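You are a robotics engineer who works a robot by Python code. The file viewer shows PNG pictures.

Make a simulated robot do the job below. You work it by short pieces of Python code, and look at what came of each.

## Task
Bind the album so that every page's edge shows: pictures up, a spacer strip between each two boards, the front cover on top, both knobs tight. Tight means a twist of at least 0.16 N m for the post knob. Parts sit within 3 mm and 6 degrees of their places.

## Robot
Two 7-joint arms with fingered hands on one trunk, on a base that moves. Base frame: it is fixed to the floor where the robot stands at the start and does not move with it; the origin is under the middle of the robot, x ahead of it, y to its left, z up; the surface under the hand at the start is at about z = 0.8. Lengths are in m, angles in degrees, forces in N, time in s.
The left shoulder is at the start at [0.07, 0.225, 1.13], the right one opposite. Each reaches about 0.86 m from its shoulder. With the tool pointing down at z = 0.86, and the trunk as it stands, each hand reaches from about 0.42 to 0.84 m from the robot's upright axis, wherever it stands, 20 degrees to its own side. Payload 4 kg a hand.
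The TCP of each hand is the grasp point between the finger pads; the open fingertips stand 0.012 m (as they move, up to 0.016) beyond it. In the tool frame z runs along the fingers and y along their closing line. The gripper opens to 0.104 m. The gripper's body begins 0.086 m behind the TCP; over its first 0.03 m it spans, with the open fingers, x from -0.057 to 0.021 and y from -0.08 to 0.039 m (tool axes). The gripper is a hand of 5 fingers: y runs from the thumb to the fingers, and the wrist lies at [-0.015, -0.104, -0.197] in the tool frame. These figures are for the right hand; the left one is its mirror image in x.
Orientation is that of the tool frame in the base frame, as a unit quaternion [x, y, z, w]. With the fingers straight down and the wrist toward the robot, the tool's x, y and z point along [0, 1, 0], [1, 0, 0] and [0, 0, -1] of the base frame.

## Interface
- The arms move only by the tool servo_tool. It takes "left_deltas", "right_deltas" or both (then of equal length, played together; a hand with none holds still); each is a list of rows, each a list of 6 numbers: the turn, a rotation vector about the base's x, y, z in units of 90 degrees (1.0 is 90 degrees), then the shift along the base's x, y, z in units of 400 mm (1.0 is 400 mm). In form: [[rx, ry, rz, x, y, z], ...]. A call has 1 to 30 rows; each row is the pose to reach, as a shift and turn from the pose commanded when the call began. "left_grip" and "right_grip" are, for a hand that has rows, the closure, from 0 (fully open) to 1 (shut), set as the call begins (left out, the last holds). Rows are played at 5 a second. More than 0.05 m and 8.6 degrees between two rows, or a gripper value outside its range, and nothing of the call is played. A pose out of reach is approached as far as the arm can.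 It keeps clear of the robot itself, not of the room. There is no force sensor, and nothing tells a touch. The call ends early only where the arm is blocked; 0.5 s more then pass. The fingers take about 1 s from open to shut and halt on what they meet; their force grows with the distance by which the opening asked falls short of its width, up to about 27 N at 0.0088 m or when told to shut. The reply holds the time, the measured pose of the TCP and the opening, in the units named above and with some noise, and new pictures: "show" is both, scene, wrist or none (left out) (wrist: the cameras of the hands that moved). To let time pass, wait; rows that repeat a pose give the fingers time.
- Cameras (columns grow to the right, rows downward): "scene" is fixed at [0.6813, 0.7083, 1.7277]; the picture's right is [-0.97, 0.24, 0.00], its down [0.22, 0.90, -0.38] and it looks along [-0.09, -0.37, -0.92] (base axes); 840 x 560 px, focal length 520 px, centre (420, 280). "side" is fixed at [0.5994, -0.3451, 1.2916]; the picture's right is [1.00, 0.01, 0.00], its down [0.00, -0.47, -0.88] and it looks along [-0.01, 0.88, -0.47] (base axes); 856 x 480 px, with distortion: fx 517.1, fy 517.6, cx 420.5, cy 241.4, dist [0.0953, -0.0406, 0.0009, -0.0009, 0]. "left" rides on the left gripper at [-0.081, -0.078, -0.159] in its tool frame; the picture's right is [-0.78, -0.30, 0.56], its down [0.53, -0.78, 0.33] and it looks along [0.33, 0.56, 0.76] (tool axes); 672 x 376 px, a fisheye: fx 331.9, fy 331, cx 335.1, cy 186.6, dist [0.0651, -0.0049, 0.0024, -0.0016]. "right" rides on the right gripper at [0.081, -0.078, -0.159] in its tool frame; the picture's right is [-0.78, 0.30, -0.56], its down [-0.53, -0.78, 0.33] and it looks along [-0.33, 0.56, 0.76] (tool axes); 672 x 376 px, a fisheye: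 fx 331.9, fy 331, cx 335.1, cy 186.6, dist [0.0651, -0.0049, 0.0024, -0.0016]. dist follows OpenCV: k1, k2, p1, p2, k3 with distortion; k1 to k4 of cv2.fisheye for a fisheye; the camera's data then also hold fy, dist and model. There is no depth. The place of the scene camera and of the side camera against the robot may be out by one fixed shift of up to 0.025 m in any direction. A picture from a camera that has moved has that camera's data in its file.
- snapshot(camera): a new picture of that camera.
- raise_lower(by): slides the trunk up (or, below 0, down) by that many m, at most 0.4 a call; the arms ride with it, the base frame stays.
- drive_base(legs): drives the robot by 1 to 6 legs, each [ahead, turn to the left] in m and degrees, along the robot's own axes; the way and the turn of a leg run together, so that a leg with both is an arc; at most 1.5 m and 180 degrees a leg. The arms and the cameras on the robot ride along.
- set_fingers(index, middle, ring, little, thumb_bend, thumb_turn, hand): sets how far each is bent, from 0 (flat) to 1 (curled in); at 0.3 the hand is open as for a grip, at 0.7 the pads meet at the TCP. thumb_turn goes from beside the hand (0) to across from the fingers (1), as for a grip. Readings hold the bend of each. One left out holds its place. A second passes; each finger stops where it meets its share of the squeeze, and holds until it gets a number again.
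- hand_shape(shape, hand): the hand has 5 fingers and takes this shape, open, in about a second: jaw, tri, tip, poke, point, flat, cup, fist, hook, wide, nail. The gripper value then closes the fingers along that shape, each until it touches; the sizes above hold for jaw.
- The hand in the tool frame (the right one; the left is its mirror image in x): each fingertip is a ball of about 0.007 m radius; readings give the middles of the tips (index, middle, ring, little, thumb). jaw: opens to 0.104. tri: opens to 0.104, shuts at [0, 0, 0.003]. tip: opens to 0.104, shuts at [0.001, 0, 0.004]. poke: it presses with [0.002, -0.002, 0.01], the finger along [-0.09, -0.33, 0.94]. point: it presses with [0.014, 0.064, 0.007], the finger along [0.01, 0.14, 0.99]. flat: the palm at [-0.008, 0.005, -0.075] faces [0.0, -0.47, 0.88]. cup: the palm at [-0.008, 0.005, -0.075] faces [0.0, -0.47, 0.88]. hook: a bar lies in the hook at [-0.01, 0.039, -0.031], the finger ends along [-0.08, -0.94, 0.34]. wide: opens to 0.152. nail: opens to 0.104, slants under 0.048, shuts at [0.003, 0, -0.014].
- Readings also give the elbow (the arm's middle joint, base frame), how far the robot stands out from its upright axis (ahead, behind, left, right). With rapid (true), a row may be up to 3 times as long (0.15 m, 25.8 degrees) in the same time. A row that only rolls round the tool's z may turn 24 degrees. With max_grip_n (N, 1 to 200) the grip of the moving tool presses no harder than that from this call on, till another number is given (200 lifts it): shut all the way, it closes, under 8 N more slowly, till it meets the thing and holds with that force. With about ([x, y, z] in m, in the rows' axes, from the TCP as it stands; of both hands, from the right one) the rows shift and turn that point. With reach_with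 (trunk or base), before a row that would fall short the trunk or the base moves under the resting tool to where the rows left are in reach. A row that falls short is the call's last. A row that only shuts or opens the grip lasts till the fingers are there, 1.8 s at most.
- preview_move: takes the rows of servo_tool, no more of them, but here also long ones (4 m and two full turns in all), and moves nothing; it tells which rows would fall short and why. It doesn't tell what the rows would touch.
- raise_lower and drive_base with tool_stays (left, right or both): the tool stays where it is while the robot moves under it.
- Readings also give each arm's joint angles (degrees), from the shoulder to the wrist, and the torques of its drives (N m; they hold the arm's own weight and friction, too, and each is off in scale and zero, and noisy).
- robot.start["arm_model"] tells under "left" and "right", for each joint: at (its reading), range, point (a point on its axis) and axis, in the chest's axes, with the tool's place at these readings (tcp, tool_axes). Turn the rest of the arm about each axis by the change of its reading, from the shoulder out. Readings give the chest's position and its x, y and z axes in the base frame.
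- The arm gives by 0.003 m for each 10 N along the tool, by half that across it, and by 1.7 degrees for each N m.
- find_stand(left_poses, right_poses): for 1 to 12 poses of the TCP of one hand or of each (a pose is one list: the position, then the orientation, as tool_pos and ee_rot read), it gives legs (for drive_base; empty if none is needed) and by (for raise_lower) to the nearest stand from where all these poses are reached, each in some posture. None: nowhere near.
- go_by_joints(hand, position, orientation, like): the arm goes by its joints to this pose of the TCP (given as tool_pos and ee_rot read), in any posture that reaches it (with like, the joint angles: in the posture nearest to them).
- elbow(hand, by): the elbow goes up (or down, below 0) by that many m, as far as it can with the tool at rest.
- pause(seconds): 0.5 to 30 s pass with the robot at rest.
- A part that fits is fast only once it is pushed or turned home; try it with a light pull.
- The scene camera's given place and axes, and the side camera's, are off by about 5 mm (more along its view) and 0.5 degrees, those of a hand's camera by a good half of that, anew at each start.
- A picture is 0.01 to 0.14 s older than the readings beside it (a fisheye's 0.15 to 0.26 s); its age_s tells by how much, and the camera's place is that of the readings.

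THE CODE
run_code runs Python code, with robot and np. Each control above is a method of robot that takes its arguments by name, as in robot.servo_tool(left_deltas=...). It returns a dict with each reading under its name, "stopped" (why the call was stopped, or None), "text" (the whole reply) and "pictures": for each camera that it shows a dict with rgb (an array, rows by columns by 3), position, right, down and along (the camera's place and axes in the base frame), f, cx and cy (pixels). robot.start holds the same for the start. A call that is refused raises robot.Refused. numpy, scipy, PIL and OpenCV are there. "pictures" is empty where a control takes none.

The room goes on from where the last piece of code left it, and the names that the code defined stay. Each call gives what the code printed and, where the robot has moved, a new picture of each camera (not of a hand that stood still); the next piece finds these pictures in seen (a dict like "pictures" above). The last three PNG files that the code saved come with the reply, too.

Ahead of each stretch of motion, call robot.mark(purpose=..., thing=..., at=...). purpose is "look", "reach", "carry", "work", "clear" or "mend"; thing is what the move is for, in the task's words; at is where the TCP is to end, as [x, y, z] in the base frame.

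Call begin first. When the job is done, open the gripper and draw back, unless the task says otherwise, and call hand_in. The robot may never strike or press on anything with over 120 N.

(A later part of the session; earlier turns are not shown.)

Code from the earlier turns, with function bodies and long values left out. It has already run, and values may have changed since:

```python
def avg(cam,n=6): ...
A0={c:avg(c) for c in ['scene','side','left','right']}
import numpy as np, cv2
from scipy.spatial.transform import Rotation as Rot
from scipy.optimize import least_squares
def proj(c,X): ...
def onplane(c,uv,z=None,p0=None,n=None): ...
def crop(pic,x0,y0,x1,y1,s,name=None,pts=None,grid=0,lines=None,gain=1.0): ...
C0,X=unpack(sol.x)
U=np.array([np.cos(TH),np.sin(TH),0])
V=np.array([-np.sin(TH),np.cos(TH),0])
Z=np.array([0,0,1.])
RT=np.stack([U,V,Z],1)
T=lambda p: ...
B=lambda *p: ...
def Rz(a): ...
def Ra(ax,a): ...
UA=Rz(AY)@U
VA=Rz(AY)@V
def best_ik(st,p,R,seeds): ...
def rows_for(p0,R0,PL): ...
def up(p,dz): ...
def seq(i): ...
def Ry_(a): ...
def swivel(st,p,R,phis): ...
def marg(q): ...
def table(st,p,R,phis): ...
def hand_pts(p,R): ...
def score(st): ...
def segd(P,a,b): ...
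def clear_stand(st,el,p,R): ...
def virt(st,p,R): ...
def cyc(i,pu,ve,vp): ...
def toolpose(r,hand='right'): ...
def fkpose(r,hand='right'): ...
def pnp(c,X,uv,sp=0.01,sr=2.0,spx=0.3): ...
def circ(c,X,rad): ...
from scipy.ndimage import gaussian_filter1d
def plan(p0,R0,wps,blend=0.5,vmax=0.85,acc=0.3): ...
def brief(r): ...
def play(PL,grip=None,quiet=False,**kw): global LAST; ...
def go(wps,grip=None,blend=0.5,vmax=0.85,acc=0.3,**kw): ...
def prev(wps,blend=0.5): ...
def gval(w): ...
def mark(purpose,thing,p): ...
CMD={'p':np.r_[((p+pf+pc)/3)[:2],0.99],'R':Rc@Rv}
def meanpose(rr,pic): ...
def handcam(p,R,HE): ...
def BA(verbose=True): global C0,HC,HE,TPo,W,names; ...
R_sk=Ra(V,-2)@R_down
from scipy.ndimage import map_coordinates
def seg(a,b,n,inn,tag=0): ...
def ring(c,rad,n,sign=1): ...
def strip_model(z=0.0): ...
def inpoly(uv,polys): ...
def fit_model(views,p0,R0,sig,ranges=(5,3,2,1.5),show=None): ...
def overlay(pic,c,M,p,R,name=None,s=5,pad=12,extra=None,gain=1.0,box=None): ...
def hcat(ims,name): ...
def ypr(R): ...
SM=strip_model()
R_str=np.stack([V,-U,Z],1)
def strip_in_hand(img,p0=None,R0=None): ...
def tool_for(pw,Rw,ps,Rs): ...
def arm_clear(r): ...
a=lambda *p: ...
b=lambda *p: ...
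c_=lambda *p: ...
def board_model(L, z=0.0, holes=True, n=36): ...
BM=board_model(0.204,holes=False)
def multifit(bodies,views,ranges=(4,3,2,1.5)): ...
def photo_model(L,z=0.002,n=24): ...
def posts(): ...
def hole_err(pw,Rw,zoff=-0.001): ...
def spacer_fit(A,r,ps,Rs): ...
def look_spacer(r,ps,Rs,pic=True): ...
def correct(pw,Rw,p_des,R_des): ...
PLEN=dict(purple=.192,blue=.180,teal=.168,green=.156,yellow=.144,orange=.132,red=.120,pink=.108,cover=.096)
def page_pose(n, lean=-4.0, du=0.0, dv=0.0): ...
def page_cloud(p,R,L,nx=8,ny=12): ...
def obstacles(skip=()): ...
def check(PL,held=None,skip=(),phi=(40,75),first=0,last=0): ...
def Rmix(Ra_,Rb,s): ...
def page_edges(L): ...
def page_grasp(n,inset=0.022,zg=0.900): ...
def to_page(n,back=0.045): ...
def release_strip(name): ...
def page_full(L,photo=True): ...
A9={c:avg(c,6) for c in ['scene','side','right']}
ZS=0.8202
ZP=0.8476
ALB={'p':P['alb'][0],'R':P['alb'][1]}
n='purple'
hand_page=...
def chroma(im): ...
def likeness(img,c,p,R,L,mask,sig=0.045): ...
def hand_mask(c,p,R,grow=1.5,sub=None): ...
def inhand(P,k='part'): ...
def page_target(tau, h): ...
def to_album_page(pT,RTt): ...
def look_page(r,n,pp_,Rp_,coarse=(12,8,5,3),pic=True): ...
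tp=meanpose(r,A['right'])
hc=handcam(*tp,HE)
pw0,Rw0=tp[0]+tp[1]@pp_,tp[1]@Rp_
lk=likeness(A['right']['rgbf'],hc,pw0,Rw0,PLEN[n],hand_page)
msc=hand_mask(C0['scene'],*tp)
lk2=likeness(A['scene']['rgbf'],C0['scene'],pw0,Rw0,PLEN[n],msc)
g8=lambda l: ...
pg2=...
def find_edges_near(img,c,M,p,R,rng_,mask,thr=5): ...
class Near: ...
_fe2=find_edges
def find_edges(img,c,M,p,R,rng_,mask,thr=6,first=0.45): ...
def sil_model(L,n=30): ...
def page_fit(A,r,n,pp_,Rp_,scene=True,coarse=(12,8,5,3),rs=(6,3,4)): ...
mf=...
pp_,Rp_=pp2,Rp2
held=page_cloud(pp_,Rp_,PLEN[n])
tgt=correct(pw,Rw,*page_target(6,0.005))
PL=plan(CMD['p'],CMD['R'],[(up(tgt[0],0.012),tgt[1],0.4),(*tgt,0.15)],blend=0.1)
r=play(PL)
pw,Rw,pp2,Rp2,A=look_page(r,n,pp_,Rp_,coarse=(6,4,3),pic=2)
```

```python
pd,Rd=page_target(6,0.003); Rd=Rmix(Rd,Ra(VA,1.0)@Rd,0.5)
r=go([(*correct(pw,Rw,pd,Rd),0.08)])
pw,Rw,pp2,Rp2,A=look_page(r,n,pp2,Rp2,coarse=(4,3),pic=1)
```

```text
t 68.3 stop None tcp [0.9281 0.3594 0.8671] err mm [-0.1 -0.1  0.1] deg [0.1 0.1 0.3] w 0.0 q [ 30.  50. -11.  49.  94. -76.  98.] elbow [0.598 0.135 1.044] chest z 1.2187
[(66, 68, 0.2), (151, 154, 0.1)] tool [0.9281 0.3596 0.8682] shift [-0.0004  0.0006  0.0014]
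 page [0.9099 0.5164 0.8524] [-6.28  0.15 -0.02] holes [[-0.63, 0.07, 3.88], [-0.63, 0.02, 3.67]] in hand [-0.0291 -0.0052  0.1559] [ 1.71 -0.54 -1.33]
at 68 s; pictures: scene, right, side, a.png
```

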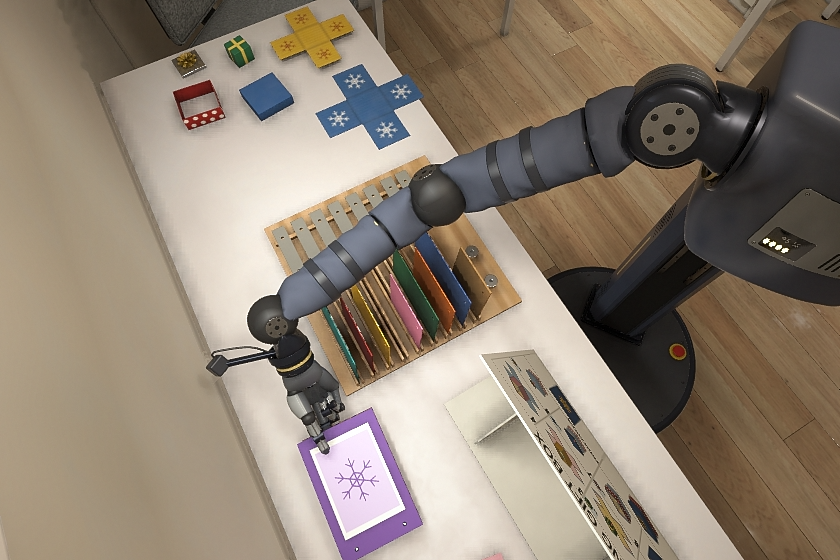

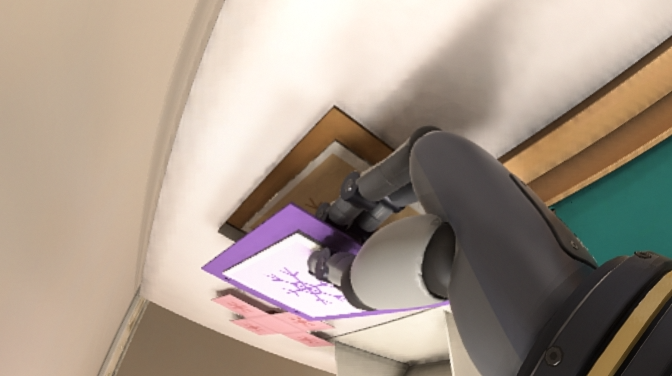

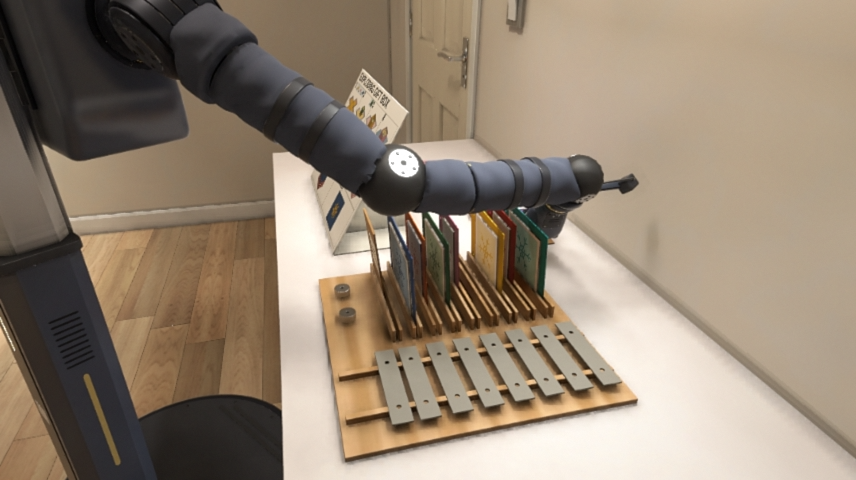

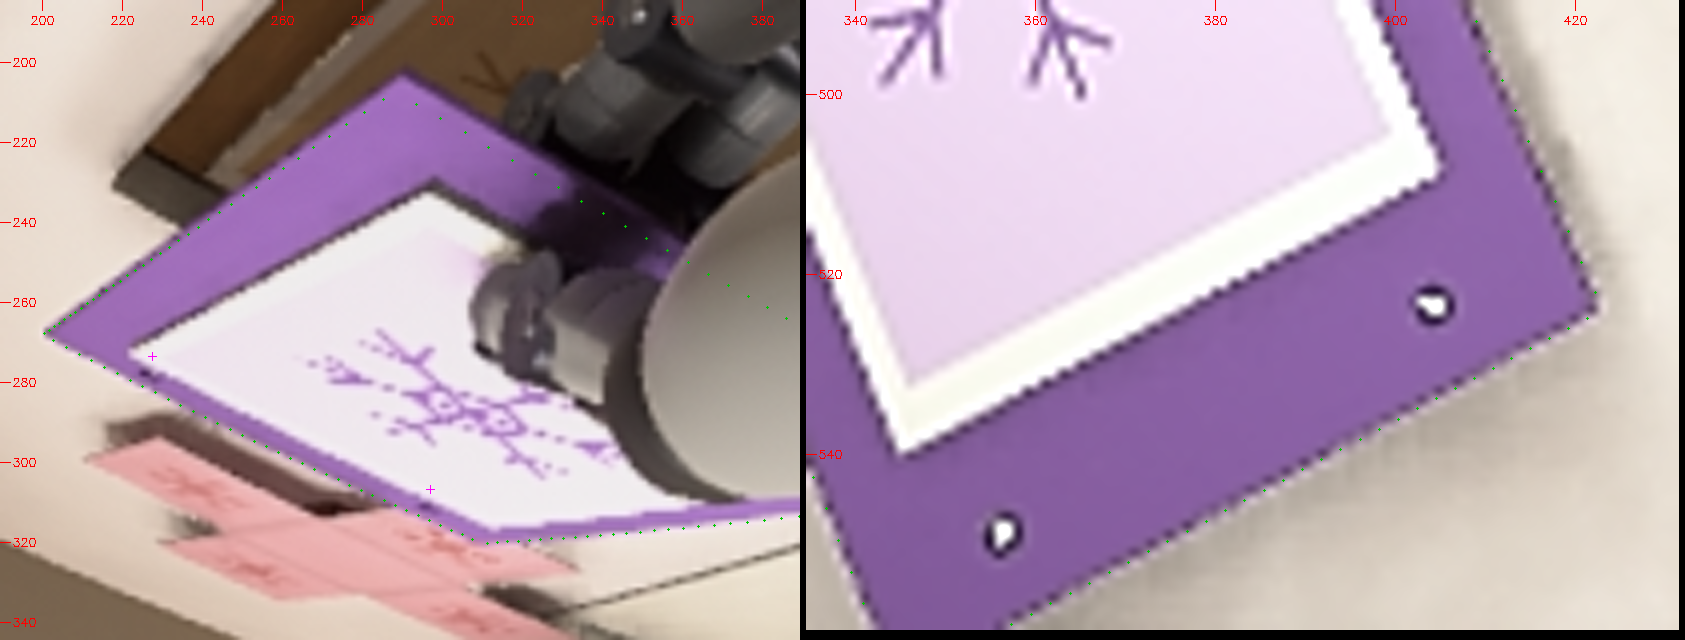

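```python
mf2=r'''
def multifit(bodies,views,ranges=(4,3,2,1.5),start=None):
    free=[k for k,b in bodies.items() if b[2] is not None]; nv=len(views)
    sig=np.concatenate([np.r_[bodies[k][2][:3],np.radians(bodies[k][2][3:])] for k in free]+[np.full(nv,0.3)]); x=np.zeros(len(sig)); n=len(sig)
    if start:
        for i,k in enumerate(free):
            b=bodies[k]; x[6*i:6*i+3]=b[1].T@(start[k][0]-b[0]); x[6*i+3:6*i+6]=Rot.from_matrix(b[1].T@start[k][1]).as_rotvec()
    def poses_(x):
        P={k:(b[0],b[1]) for k,b in bodies.items()}
        for i,k in enumerate(free):
            b=bodies[k]; P[k]=(b[0]+b[1]@x[6*i:6*i+3],b[1]@Rot.from_rotvec(x[6*i+3:6*i+6]).as_matrix())
        return P
    cam=lambda v,P: handcam(*P['tool'],HE) if isinstance(v[1],str) else v[1]
    def resid(x,E):
        P=poses_(x); return [((proj(cam(v,P),P[v[3]][0]+v[2][:,:3]@P[v[3]][1].T)-e[0])*e[1]).sum(1)[e[2]>0]+b for v,e,b in zip(views,E,x[-nv:])]
    def loss(z):
        rho=np.stack([np.log1p(z),1/(1+z),-1/(1+z)**2]); rho[0,-n:]=z[-n:]; rho[1,-n:]=1; rho[2,-n:]=0; return rho
    for rg_ in ranges:
        P=poses_(x); E=[]
        for v in views:
            c=cam(v,P); p,R=P[v[3]]; e=list(find_edges(v[0],c,v[2],p,R,rg_*(1 if isinstance(v[1],str) else 0.75),v[4]))
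            X=p+v[2][:,:3]@R.T; e[1]=e[1]*-np.sign((e[1]*(proj(c,X+1e-4*v[2][:,6:9]@R.T)-proj(c,X))).sum(1))[:,None]; E.append(e)
        f=lambda x: np.concatenate([d/v[5] for d,v in zip(resid(x,E),views)]+[x/sig])
        s=least_squares(f,x,loss=loss,f_scale=max(1.0,rg_/1.5),x_scale=np.r_[np.tile(np.r_[[1e-3]*3,[1e-2]*3],len(free)),np.ones(nv)]); x=s.x
    info=[(int((np.abs(d)<0.7).sum()),len(d),round(float(np.median(np.abs(d))),2) if len(d) else None,round(float(b),2)) for d,b in zip(resid(x,E),x[-nv:])]
    return poses_(x),info
'''
open('mf2.py','w').write(mf2); exec(mf2)
pg2=pg2.replace("Mh=sil_model(L); Mh=np.r_[Mh[:30],Mh[60:]]","Mh=board_model(L,holes=False,n=30)")
open('pg2b.py','w').write(pg2[pg2.index('def sil_model'):]); exec(pg2[pg2.index('def sil_model'):])
pw,Rw,pp2,Rp2,A=look_page(r,n,pp_,Rp_,coarse=(6,4,3),pic=1)
P,info=multifit({'alb':(ALB['p'],ALB['R'],[.003,.003,.00001,.001,.001,2])},[(Near(A0['scene']['rgbf']),C0['scene'],BM,'alb',[],0.3)],ranges=(2,1.5))
print(T(P['alb'][0]),ypr(P['alb'][1]@RT.T),info)
```

```text
[(72, 74, 0.16, 0.37), (151, 153, 0.11, 0.08)] tool [0.9281 0.3608 0.8674] shift [-0.0004  0.0019  0.0006]
 page [0.91   0.5163 0.8514] [-5.94  0.18 -0.  ] holes [[-0.54, 0.0, 2.94], [-0.54, -0.02, 2.69]] in hand [-0.0286 -0.0049  0.1547] [ 2.08 -0.48 -1.3 ]
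[0.9105 0.5162 0.8028] [-0.    0.   -3.39] [(139, 139, 0.17, 0.1)]
at 68 s; pictures: a.png
```

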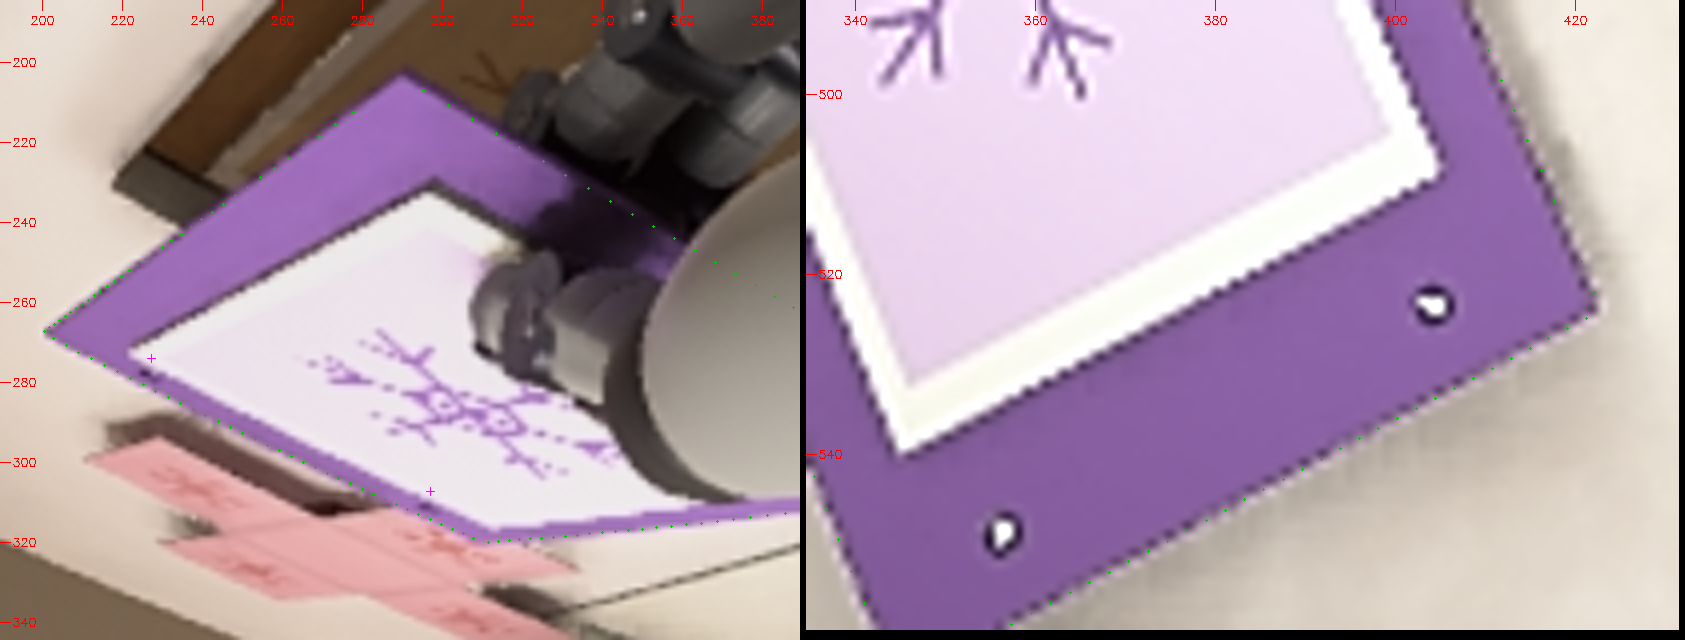

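```python
pp_,Rp_=pp2,Rp2
r=go([(CMD['p']+0.0005*U-0.001*Z,CMD['R'],0.03),(CMD['p']+0.0005*U-0.010*Z,CMD['R'],0.05)],blend=0.01)
pw,Rw,pp2,Rp2,A=look_page(r,n,pp_,Rp_,coarse=(6,4,3),pic=1)
```

```text
t 69.7 stop None tcp [0.9303 0.3581 0.8565] err mm [ 1.7 -1.4 -0.5] deg [0.1 0.1 0.3] w 0.0 q [ 30.  49. -12.  47.  94. -76.  96.] elbow [0.6   0.141 1.04 ] chest z 1.2187
[(69, 73, 0.18, 0.37), (153, 156, 0.08, 0.4)] tool [0.9291 0.3587 0.8558] shift [-0.0008  0.0009 -0.0008]
 page [0.9106 0.5154 0.8388] [-6.01  0.21 -0.01] holes [[0.11, -0.91, -9.62], [0.11, -0.93, -9.91]] in hand [-0.029  -0.0042  0.1559] [ 2.04 -0.47 -1.34]
at 70 s; pictures: scene, right, side, a.png
```

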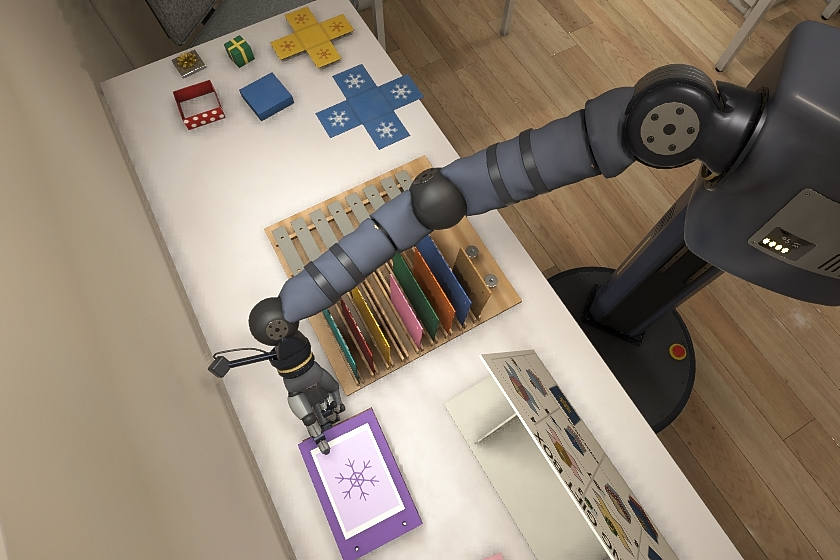

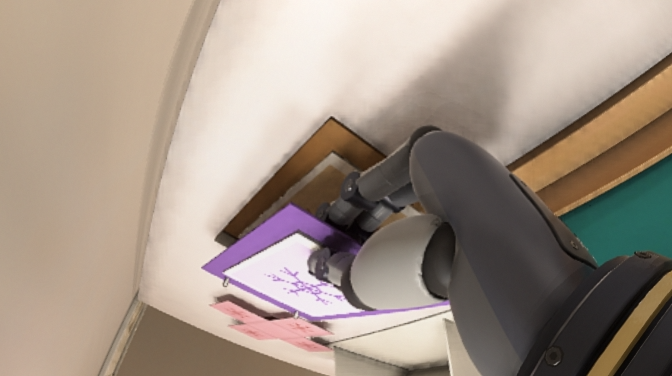

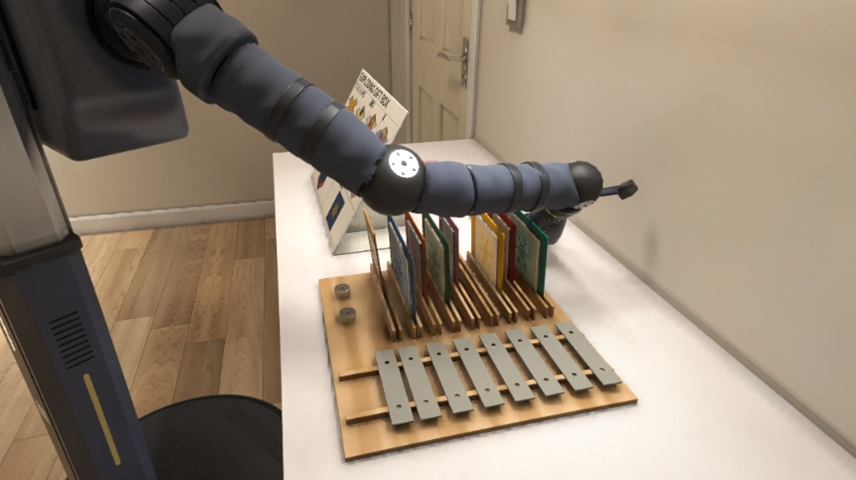

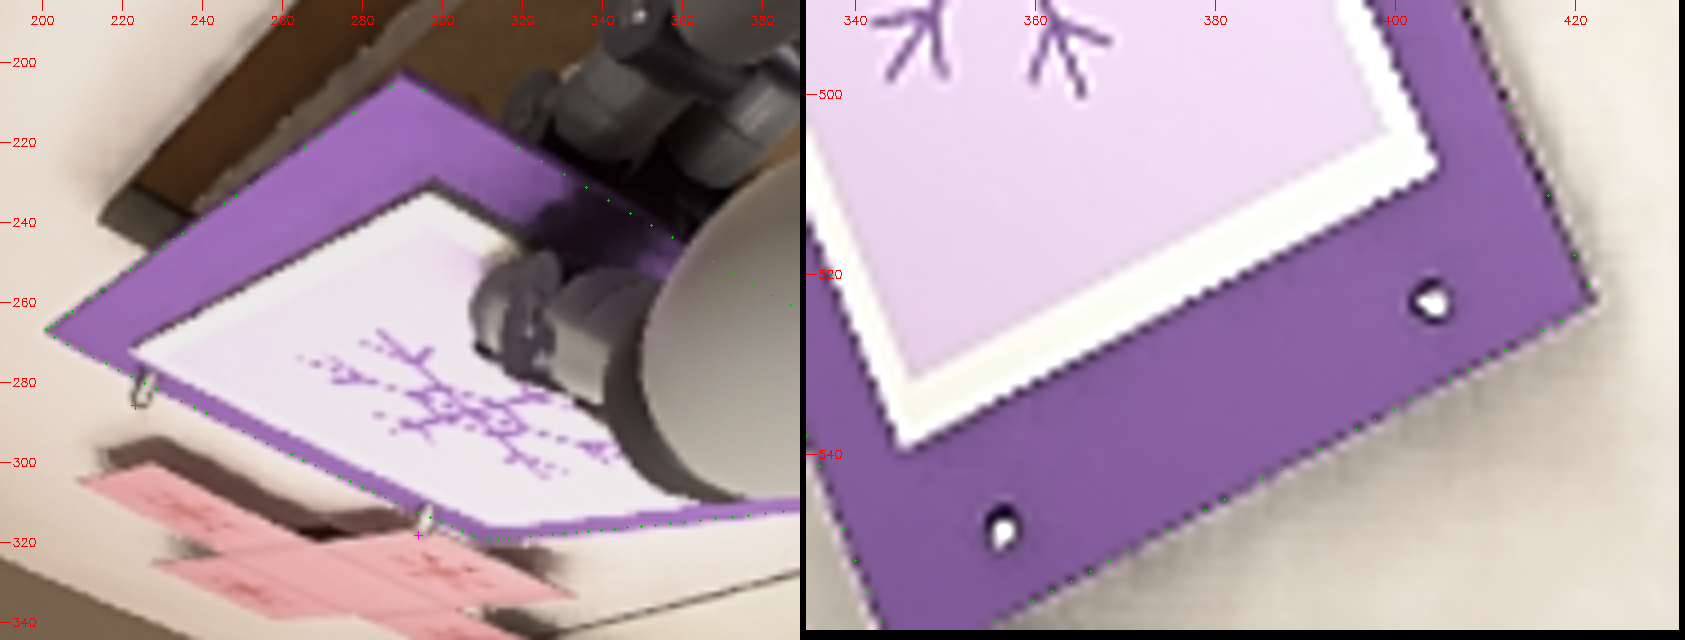

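```python
rel=r'''
TS=0.002; TB=0.002
def z_prev(k): return 0.8028+(TS+TB)*(k-1)      # top of the board under page k
FB=np.array([[-.01,.0065,.0033,.0065],[-.01,.020,-.004,.0075],[-.01,.036,-.031,.0075],[-.012,.027,-.075,.011]])  # tip, DIP, PIP, MCP when shut
def under(p,R,k,w=0.004):
    F=FB.copy(); F[:,1]+=np.array([1,.95,.8,0])*(w-0.004)/2; X=p+F[:,:3]@R.T
    y=(X-ALB['p'])@ALB['R'][:,1]; Lp=0.204-0.012*(k-1); floor=np.full(4,0.8005)
    for j in range(1,k+1):
        Lj=0.204-0.012*(j-1); floor=np.where(y>0.013-Lj-0.006,z_prev(j),floor); floor=np.where(y>0.013-Lj+0.012,z_prev(j)+0.0025,floor)
    return X[:,2]-F[:,3]-floor
def lower_path(pw,Rw,tau1,h1,dxy=(0,0)):
    tau0=-np.degrees(Rot.from_matrix(ALB['R'].T@Rw).as_rotvec()[0]); c0=pw-Rw@np.array([0,0,0.001]); out=[]
    for s in np.linspace(0,1,7)[1:]:
        R=Ra(ALB['R'][:,0],-(tau1-tau0)*s)@Rw; c=c0+ALB['R']@np.array([dxy[0],dxy[1],0])*min(1,3*s); c[2]=c0[2]+(ZP+h1-c0[2])*s
        out.append((*correct(pw,Rw,c+R@np.array([0,0,0.001]),R),0.25))
    return out
def retreat_path(k,L,w=0.014,c=0.005,off=np.zeros(3)):
    p0,R0=CMD['p']+off,CMD['R']; ax=ALB['R'][:,0]; vy=ALB['R'][:,1]; tipl=np.array([0,.0065+(w-.004)/2,.0033]); t0=p0+R0@tipl
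    th0=np.degrees(np.arcsin(-R0[2,2])); back=((t0-ALB['p'])@vy)-(0.013-L-0.012); out=[]
    for s in np.linspace(0,1,7)[1:]:
        R=Ra(ax,-(38-th0)*min(1,1.25*s))@R0; t=t0-vy*back*s**1.3; p=t-R@tipl; p=p+Z*(c-under(p,R,k,w).min())
        out.append((p-off,R,0.55))
    return out
'''
open('rel.py','w').write(rel); exec(rel)
k=1
wp=lower_path(pw,Rw,13.5,z_prev(k)+TS+0.001+0.005-ZP,dxy=(0,0.0008))
for p,R,_ in wp: print(T(p),np.round(under(p,R,k)*1000,1),np.round(under(p,R,k,0.014)*1000,1))
check(plan(CMD['p'],CMD['R'],wp,blend=0.05),phi=(50,75))
save=dict(CMD); CMD['p'],CMD['R']=wp[-1][:2]
wr=retreat_path(k,PLEN[n])
for p,R,_ in wr: print(T(p),np.round(under(p,R,k,0.014)*1000,1))
check(plan(CMD['p'],CMD['R'],wr,blend=0.05),phi=(50,75))
CMD.update(save)
```

```text
[0.9287 0.3603 0.8559] [37.3 24.2 15.3 30.2] [32.4 19.5 11.4 30.2]
[0.9288 0.3613 0.8547] [36.1 23.2 14.9 30.7] [31.2 18.5 11.  30.7]
[0.9288 0.3619 0.8535] [34.9 22.2 14.6 31.2] [30.  17.6 10.7 31.2]
[0.9288 0.3625 0.8523] [33.7 21.2 14.2 31.8] [28.8 16.6 10.3 31.8]
[0.9289 0.3633 0.8511] [32.5 20.2 13.9 32.3] [27.6 15.6 10.  32.3]
[0.9289 0.3641 0.8499] [31.2 19.2 13.5 32.8] [26.4 14.6  9.6 32.8]
5 rows, joint margin 47 {'hand-table': (0.006, 4), 'arm-teal': (0.02, 0), 'arm-red': (0.023, 0), 'arm-yellow': (0.026, 0), 'hand-rails': (0.03, 0), 'hand-teal': (0.032, 0), 'hand-wall': (0.032, 4), 'arm-pink': (0.034, 0)}
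[0.9288 0.3611 0.8419] [18.4  7.5  5.  31.3]
[0.9285 0.3564 0.8384] [14.9  5.   7.3 34.2]
[0.9281 0.3506 0.8347] [11.4  5.   7.4 36.9]
[0.9277 0.3441 0.8334] [10.3  5.   9.9 41.9]
[0.9273 0.3369 0.8322] [11.9  5.  11.9 45.8]
[0.9268 0.3284 0.8299] [ 9.6  5.   9.6 43.5]
7 rows, joint margin 41 {'hand-table': (-0.004, 6), 'hand-rails': (0.028, 6), 'hand-wall': (0.03, 5), 'arm-teal': (0.031, 0), 'hand-teal': (0.032, 6), 'arm-red': (0.033, 0)}
at 70 s; pictures: none, as the robot has not moved
```

```python
r=go(wp,blend=0.05)
pw,Rw,pp2,Rp2,A=look_page(r,n,pp2,Rp2,coarse=(6,4,3),pic=2)
print(np.round(under(*meanpose(r,A['right']),k)*1000,1))
```

```text
t 70.9 stop None tcp [0.9287 0.3649 0.85  ] err mm [-0.2  0.8  0.1] deg [ 0.1 -0.1  0.4] w 0.0 q [ 32.  50. -16.  50.  88. -75. 103.] elbow [0.602 0.14  1.044] chest z 1.2187
[(75, 76, 0.15, 0.08), (154, 156, 0.07, 0.2)] tool [0.929  0.3645 0.8498] shift [ 0.0003  0.0004 -0.0002]
 page [0.9111 0.5173 0.815 ] [-12.78  -0.14   0.02] holes [[0.52, 0.94, -33.68], [0.52, 0.99, -33.48]] in hand [-0.0283 -0.0064  0.155 ] [ 2.76 -0.49 -1.54]
[31.2 19.1 13.4 32.7]
at 71 s; pictures: scene, right, side, a.png
```

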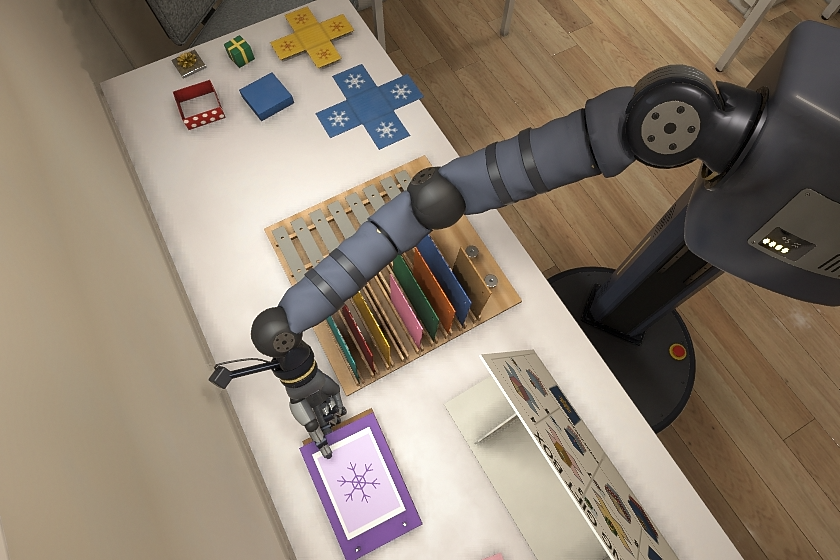

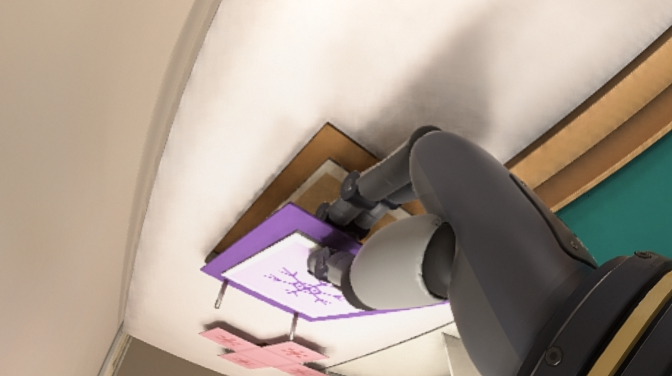

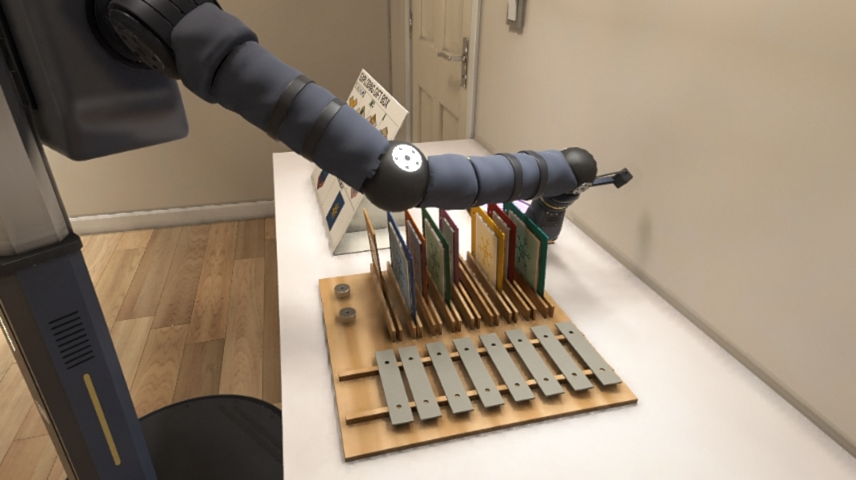

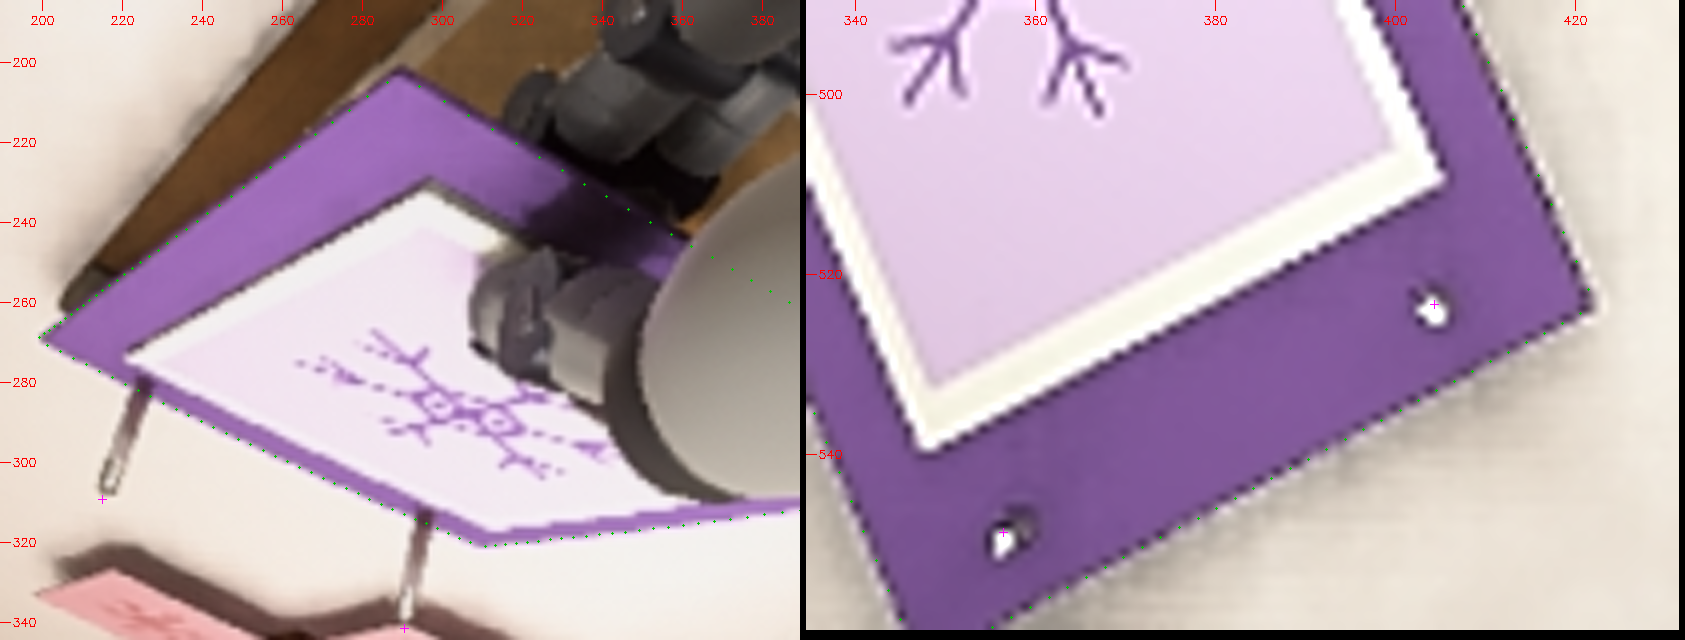

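```python
def page_release(k,n,c=0.006):
    wr=retreat_path(k,PLEN[n],c=c); p1,R1=wr[-1][:2]
    wr.append((p1-0.008*VA+0.05*Z,Ra(UA,-8)@R1,0.6)); mark('clear',n+' page' if n!='cover' else 'front cover',wr[-1][0])
    return play([(CMD['p'],CMD['R'])]*2+plan(CMD['p'],CMD['R'],wr,blend=0.08),grip=gval(0.015))
r=page_release(k,n)
A13={c:avg(c,6) for c in ['scene','right']}
hcat([crop(A13['right'],130,80,420,376,3.2),crop(A13['scene'],285,385,435,560,5.4)],'a.png')
```

```text
t 74.5 stop None tcp [0.9267 0.3204 0.878 ] err mm [ 0.3  0.  -2.9] deg [0.1 0.1 0.1] w 0.0145 q [ 42.  56. -30.  62.  66. -90. 123.] elbow [0.625 0.13  1.087] chest z 1.2187
at 74 s; pictures: scene, right, side, a.png
```

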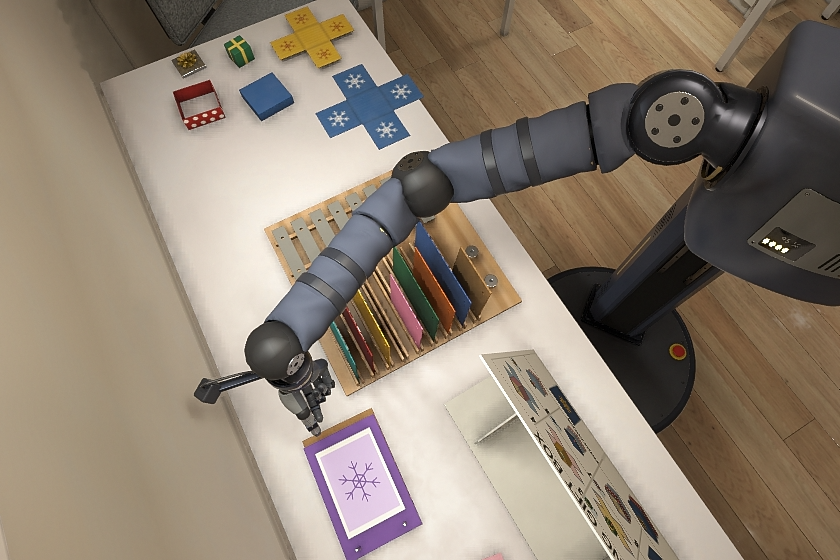

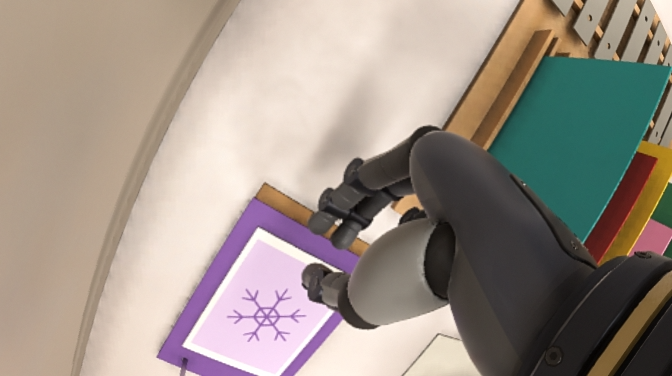

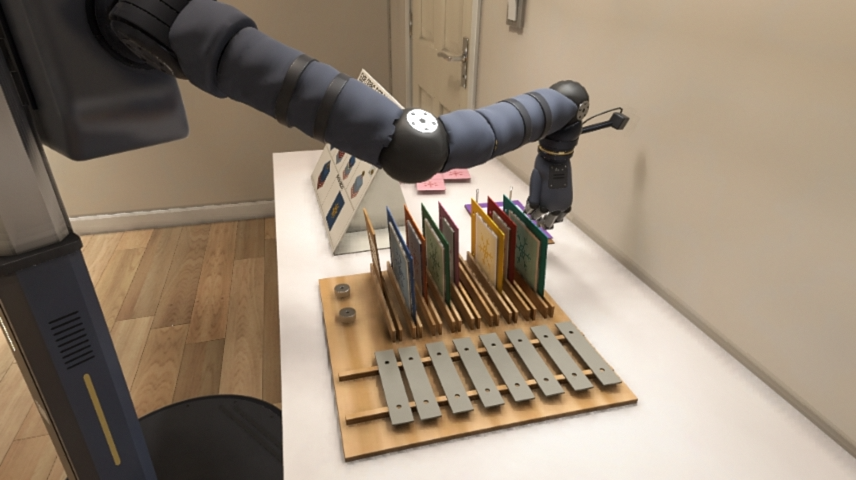

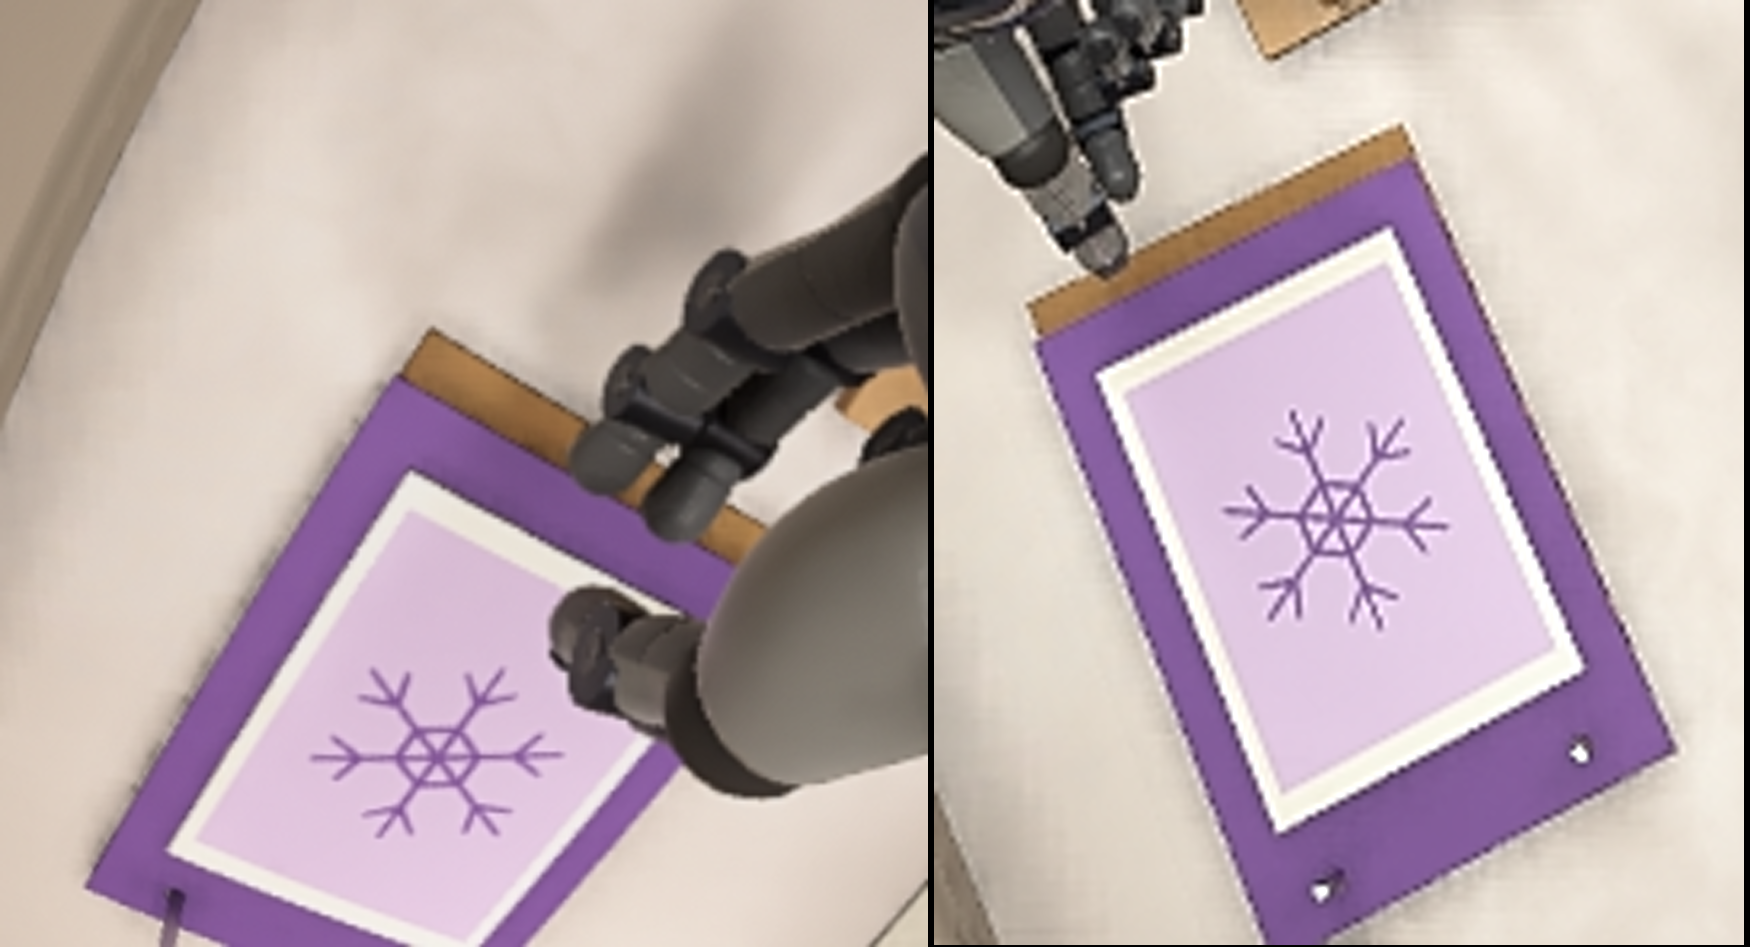

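```python
alb=r'''
def post_blobs(img,guess):
    out=[]
    for uv in guess:
        uv=np.array(uv,float)
        for it in range(3):
            x0,y0=int(round(uv[0]))-3,int(round(uv[1]))-3; p=img[y0:y0+7,x0:x0+7].min(-1); yy,xx=np.mgrid[y0:y0+7,x0:x0+7]
            w=np.clip(p-150,0,None)*(np.hypot(xx-uv[0],yy-uv[1])<(3.2 if it==0 else 2.6)); uv=np.array([(w*xx).sum(),(w*yy).sum()])/w.sum()
        out.append(uv)
    return np.array(out)
def update_album(pic,apply=True,mask=()):
    c=C0['scene']; uv=post_blobs(pic['rgbf'],proj(c,np.array(posts())))-BLOB_OFF; X=onplane(c,uv,z=ZP)
    m=X.mean(0); yaw=np.degrees(np.arctan2(*T(X[1]-X[0])[[1,0]]))
    p0,R0=np.r_[m[:2],ALB['p'][2]],Rz(yaw)@RT
    M=np.r_[seg((-.062,-.191,0),(.062,-.191,0),40,(0,1,0)),seg((.065,-.188,0),(.065,-.182,0),3,(-1,0,0)),seg((-.065,-.188,0),(-.065,-.182,0),3,(1,0,0))]
    P,info=multifit({'alb':(p0,R0,[.0002,.00025,1e-5,.001,.001,.3])},[(Near(pic['rgbf']),c,M,'alb',list(mask),0.6)],ranges=(2,1.5,1.5))
    print('blobs',T(m),round(yaw,2),'gap',round(np.linalg.norm(X[1]-X[0]),4),'| with edge',T(P['alb'][0]),ypr(P['alb'][1]@RT.T)[2],info)
    if apply: ALB['p'],ALB['R']=P['alb']
'''
open('alb.py','w').write(alb); exec(alb)
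g0=proj(C0['scene'],np.array(posts())); BLOB_OFF=post_blobs(A0['scene']['rgbf'],g0)-g0; print(BLOB_OFF)
print(T(ALB['p']))
update_album(A0['scene'],False); update_album(A9['scene'],False); update_album(A13['scene'])
def find_strip(i,A,u0=None,yaw0=0,cams=('side',),show=False):
    u0=0.5196+0.04*i if u0 is None else u0
    V_=[(A[c]['rgbf'],C0[c],SM,'part',[],0.3) for c in cams]
    P,info=multifit({'part':(B(u0,-0.0034,ZS),Rz(yaw0)@R_str,[.002,.004,1e-5,.01,.01,3])},V_,ranges=(5,3,2,1.5)); p,R=P['part']
    print('strip',i,T(p),ypr(R@R_str.T)[2],info); return p,R
sd_={'side':avg('side',6)}
S1=find_strip(1,sd_,0.5655); S2=find_strip(2,sd_); S3=find_strip(3,sd_)
overlay(sd_['side'],C0['side'],SM,*S1,'a.png',s=7,box=(335,335,480,440))
```

```text
[[-0.1068  0.0437]
 [ 0.054  -0.0842]]
[0.9105 0.5162 0.8028]
blobs [0.9105 0.5162 0.8476] -3.39 gap 0.08 | with edge [0.9105 0.516  0.8028] -3.38 [(46, 46, 0.07, 0.15)]
blobs [0.9105 0.5162 0.8476] -3.4 gap 0.0799 | with edge [0.9105 0.516  0.8028] -3.36 [(46, 46, 0.08, 0.21)]
blobs [0.9112 0.5172 0.8476] -3.22 gap 0.0802 | with edge [0.9112 0.517  0.8028] -3.35 [(44, 46, 0.09, 0.29)]
strip 1 [ 0.5663 -0.0029  0.8202] -0.82 [(122, 126, 0.13, 0.07)]
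strip 2 [ 0.5994 -0.0035  0.8202] -0.18 [(119, 125, 0.12, 0.11)]
strip 3 [ 0.6394 -0.0034  0.8202] -0.2 [(121, 124, 0.13, 0.1)]
at 74 s; pictures: a.png
```

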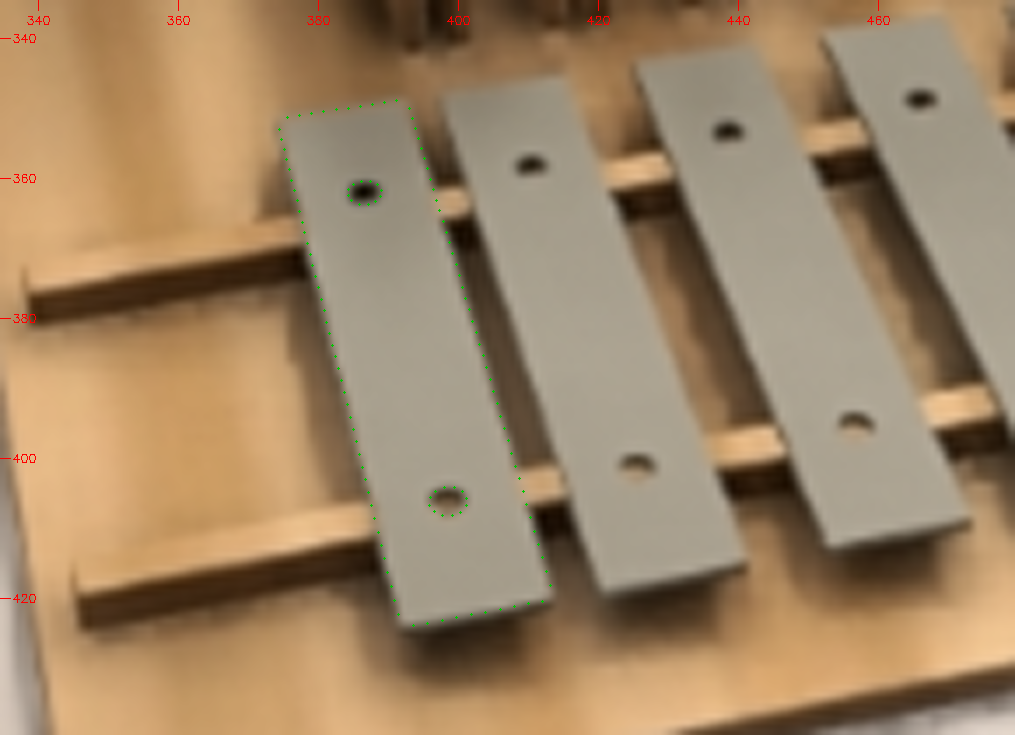

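```python
ALB['p']=ALB['p']+0.00015*V
stp=r'''
YT=0.0222
def to_strip(S,u_entry,z=0.840):
    p0_,R0_=CMD['p'].copy(),CMD['R'].copy(); yaw=ypr(S[1]@R_str.T)[2]; Rk=Rz(yaw+0.8)@R_sk; v=T(S[0])[1]; g=B(u_entry-YT,v,z); u=T(g)[0]; v0=T(p0_)[1]
    return [(B(0.92,v0-0.05,0.965),Rmix(R0_,Rk,0.15)),(B((0.92+u)/2+0.03,0.09,1.0),Rmix(R0_,Rk,0.62)),(g+0.04*U+0.075*Z-0.005*V,Rk),(g,Rk,0.55)]
def locate_tool(r,strips,pic=True):
    A={'right':avg('right',5)}; tp=meanpose(r,A['right']); bod={'tool':(*tp,[.0012]*3+[.12]*3)}; V_=[]
    mask=[[(303,215),(312,185),(340,145),(410,120),(672,120),(672,376),(320,376),(290,300),(290,266),(320,262),(345,275),(358,246),(340,244),(312,231)]]
    for i,S in enumerate(strips): bod[f's{i}']=(*S,None); V_.append((A['right']['rgbf'],'tool',SM,f's{i}',mask,0.4))
    P,info=multifit(bod,V_,ranges=(5,3,2,1.5)); off=P['tool'][0]-CMD['p']
    print(info,'tool',T(P['tool'][0]),'reading',T(tp[0]),'off',np.round(T(off)*1000,1),ypr(P['tool'][1]@CMD['R'].T))
    if pic: overlay(A['right'],handcam(*P['tool'],HE),SM,*strips[0],'a.png',s=3,box=(180,120,420,340))
    return off
'''
open('stp.py','w').write(stp); exec(stp)
wp=to_strip(S1,0.5833-0.001); PL=plan(CMD['p'],CMD['R'],wp,blend=0.7); check(PL,last=3)
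mark('reach','second spacer strip',B(0.552,-0.003,0.822))
r=play(PL,grip=gval(0.031)); print(r['right_fingertips'])
off=locate_tool(r,[S1,S2,S3])
```

```text
20 rows, joint margin 16 {'hand-teal': (0.028, 6), 'hand-wall': (0.03, 0)}
t 78.9 stop None tcp [ 0.5608 -0.0036  0.8399] err mm [ 0.7 -0.7 -0.1] deg [-0.2 -0.  -0. ] w 0.031 q [  77.  147. -133.  120.    3.   -9.   78.] elbow [ 0.251 -0.046  1.27 ] chest z 1.2214
[[0.0091, 0.0216, 0.0043], [-0.0087, 0.0224, 0.0046], [-0.0252, -0.007, -0.0546], [-0.0359, -0.0098, -0.0612], [0.0003, -0.0231, 0.0025]]
[(68, 68, 0.11, 0.12), (52, 54, 0.17, 0.04), (55, 57, 0.11, 0.1)] tool [ 0.5616 -0.0032  0.8393] reading [ 0.5613 -0.004   0.8399] off [ 1.5 -0.3 -0.7] [-0.11  0.09 -0.09]
at 79 s; pictures: scene, right, side, a.png
```

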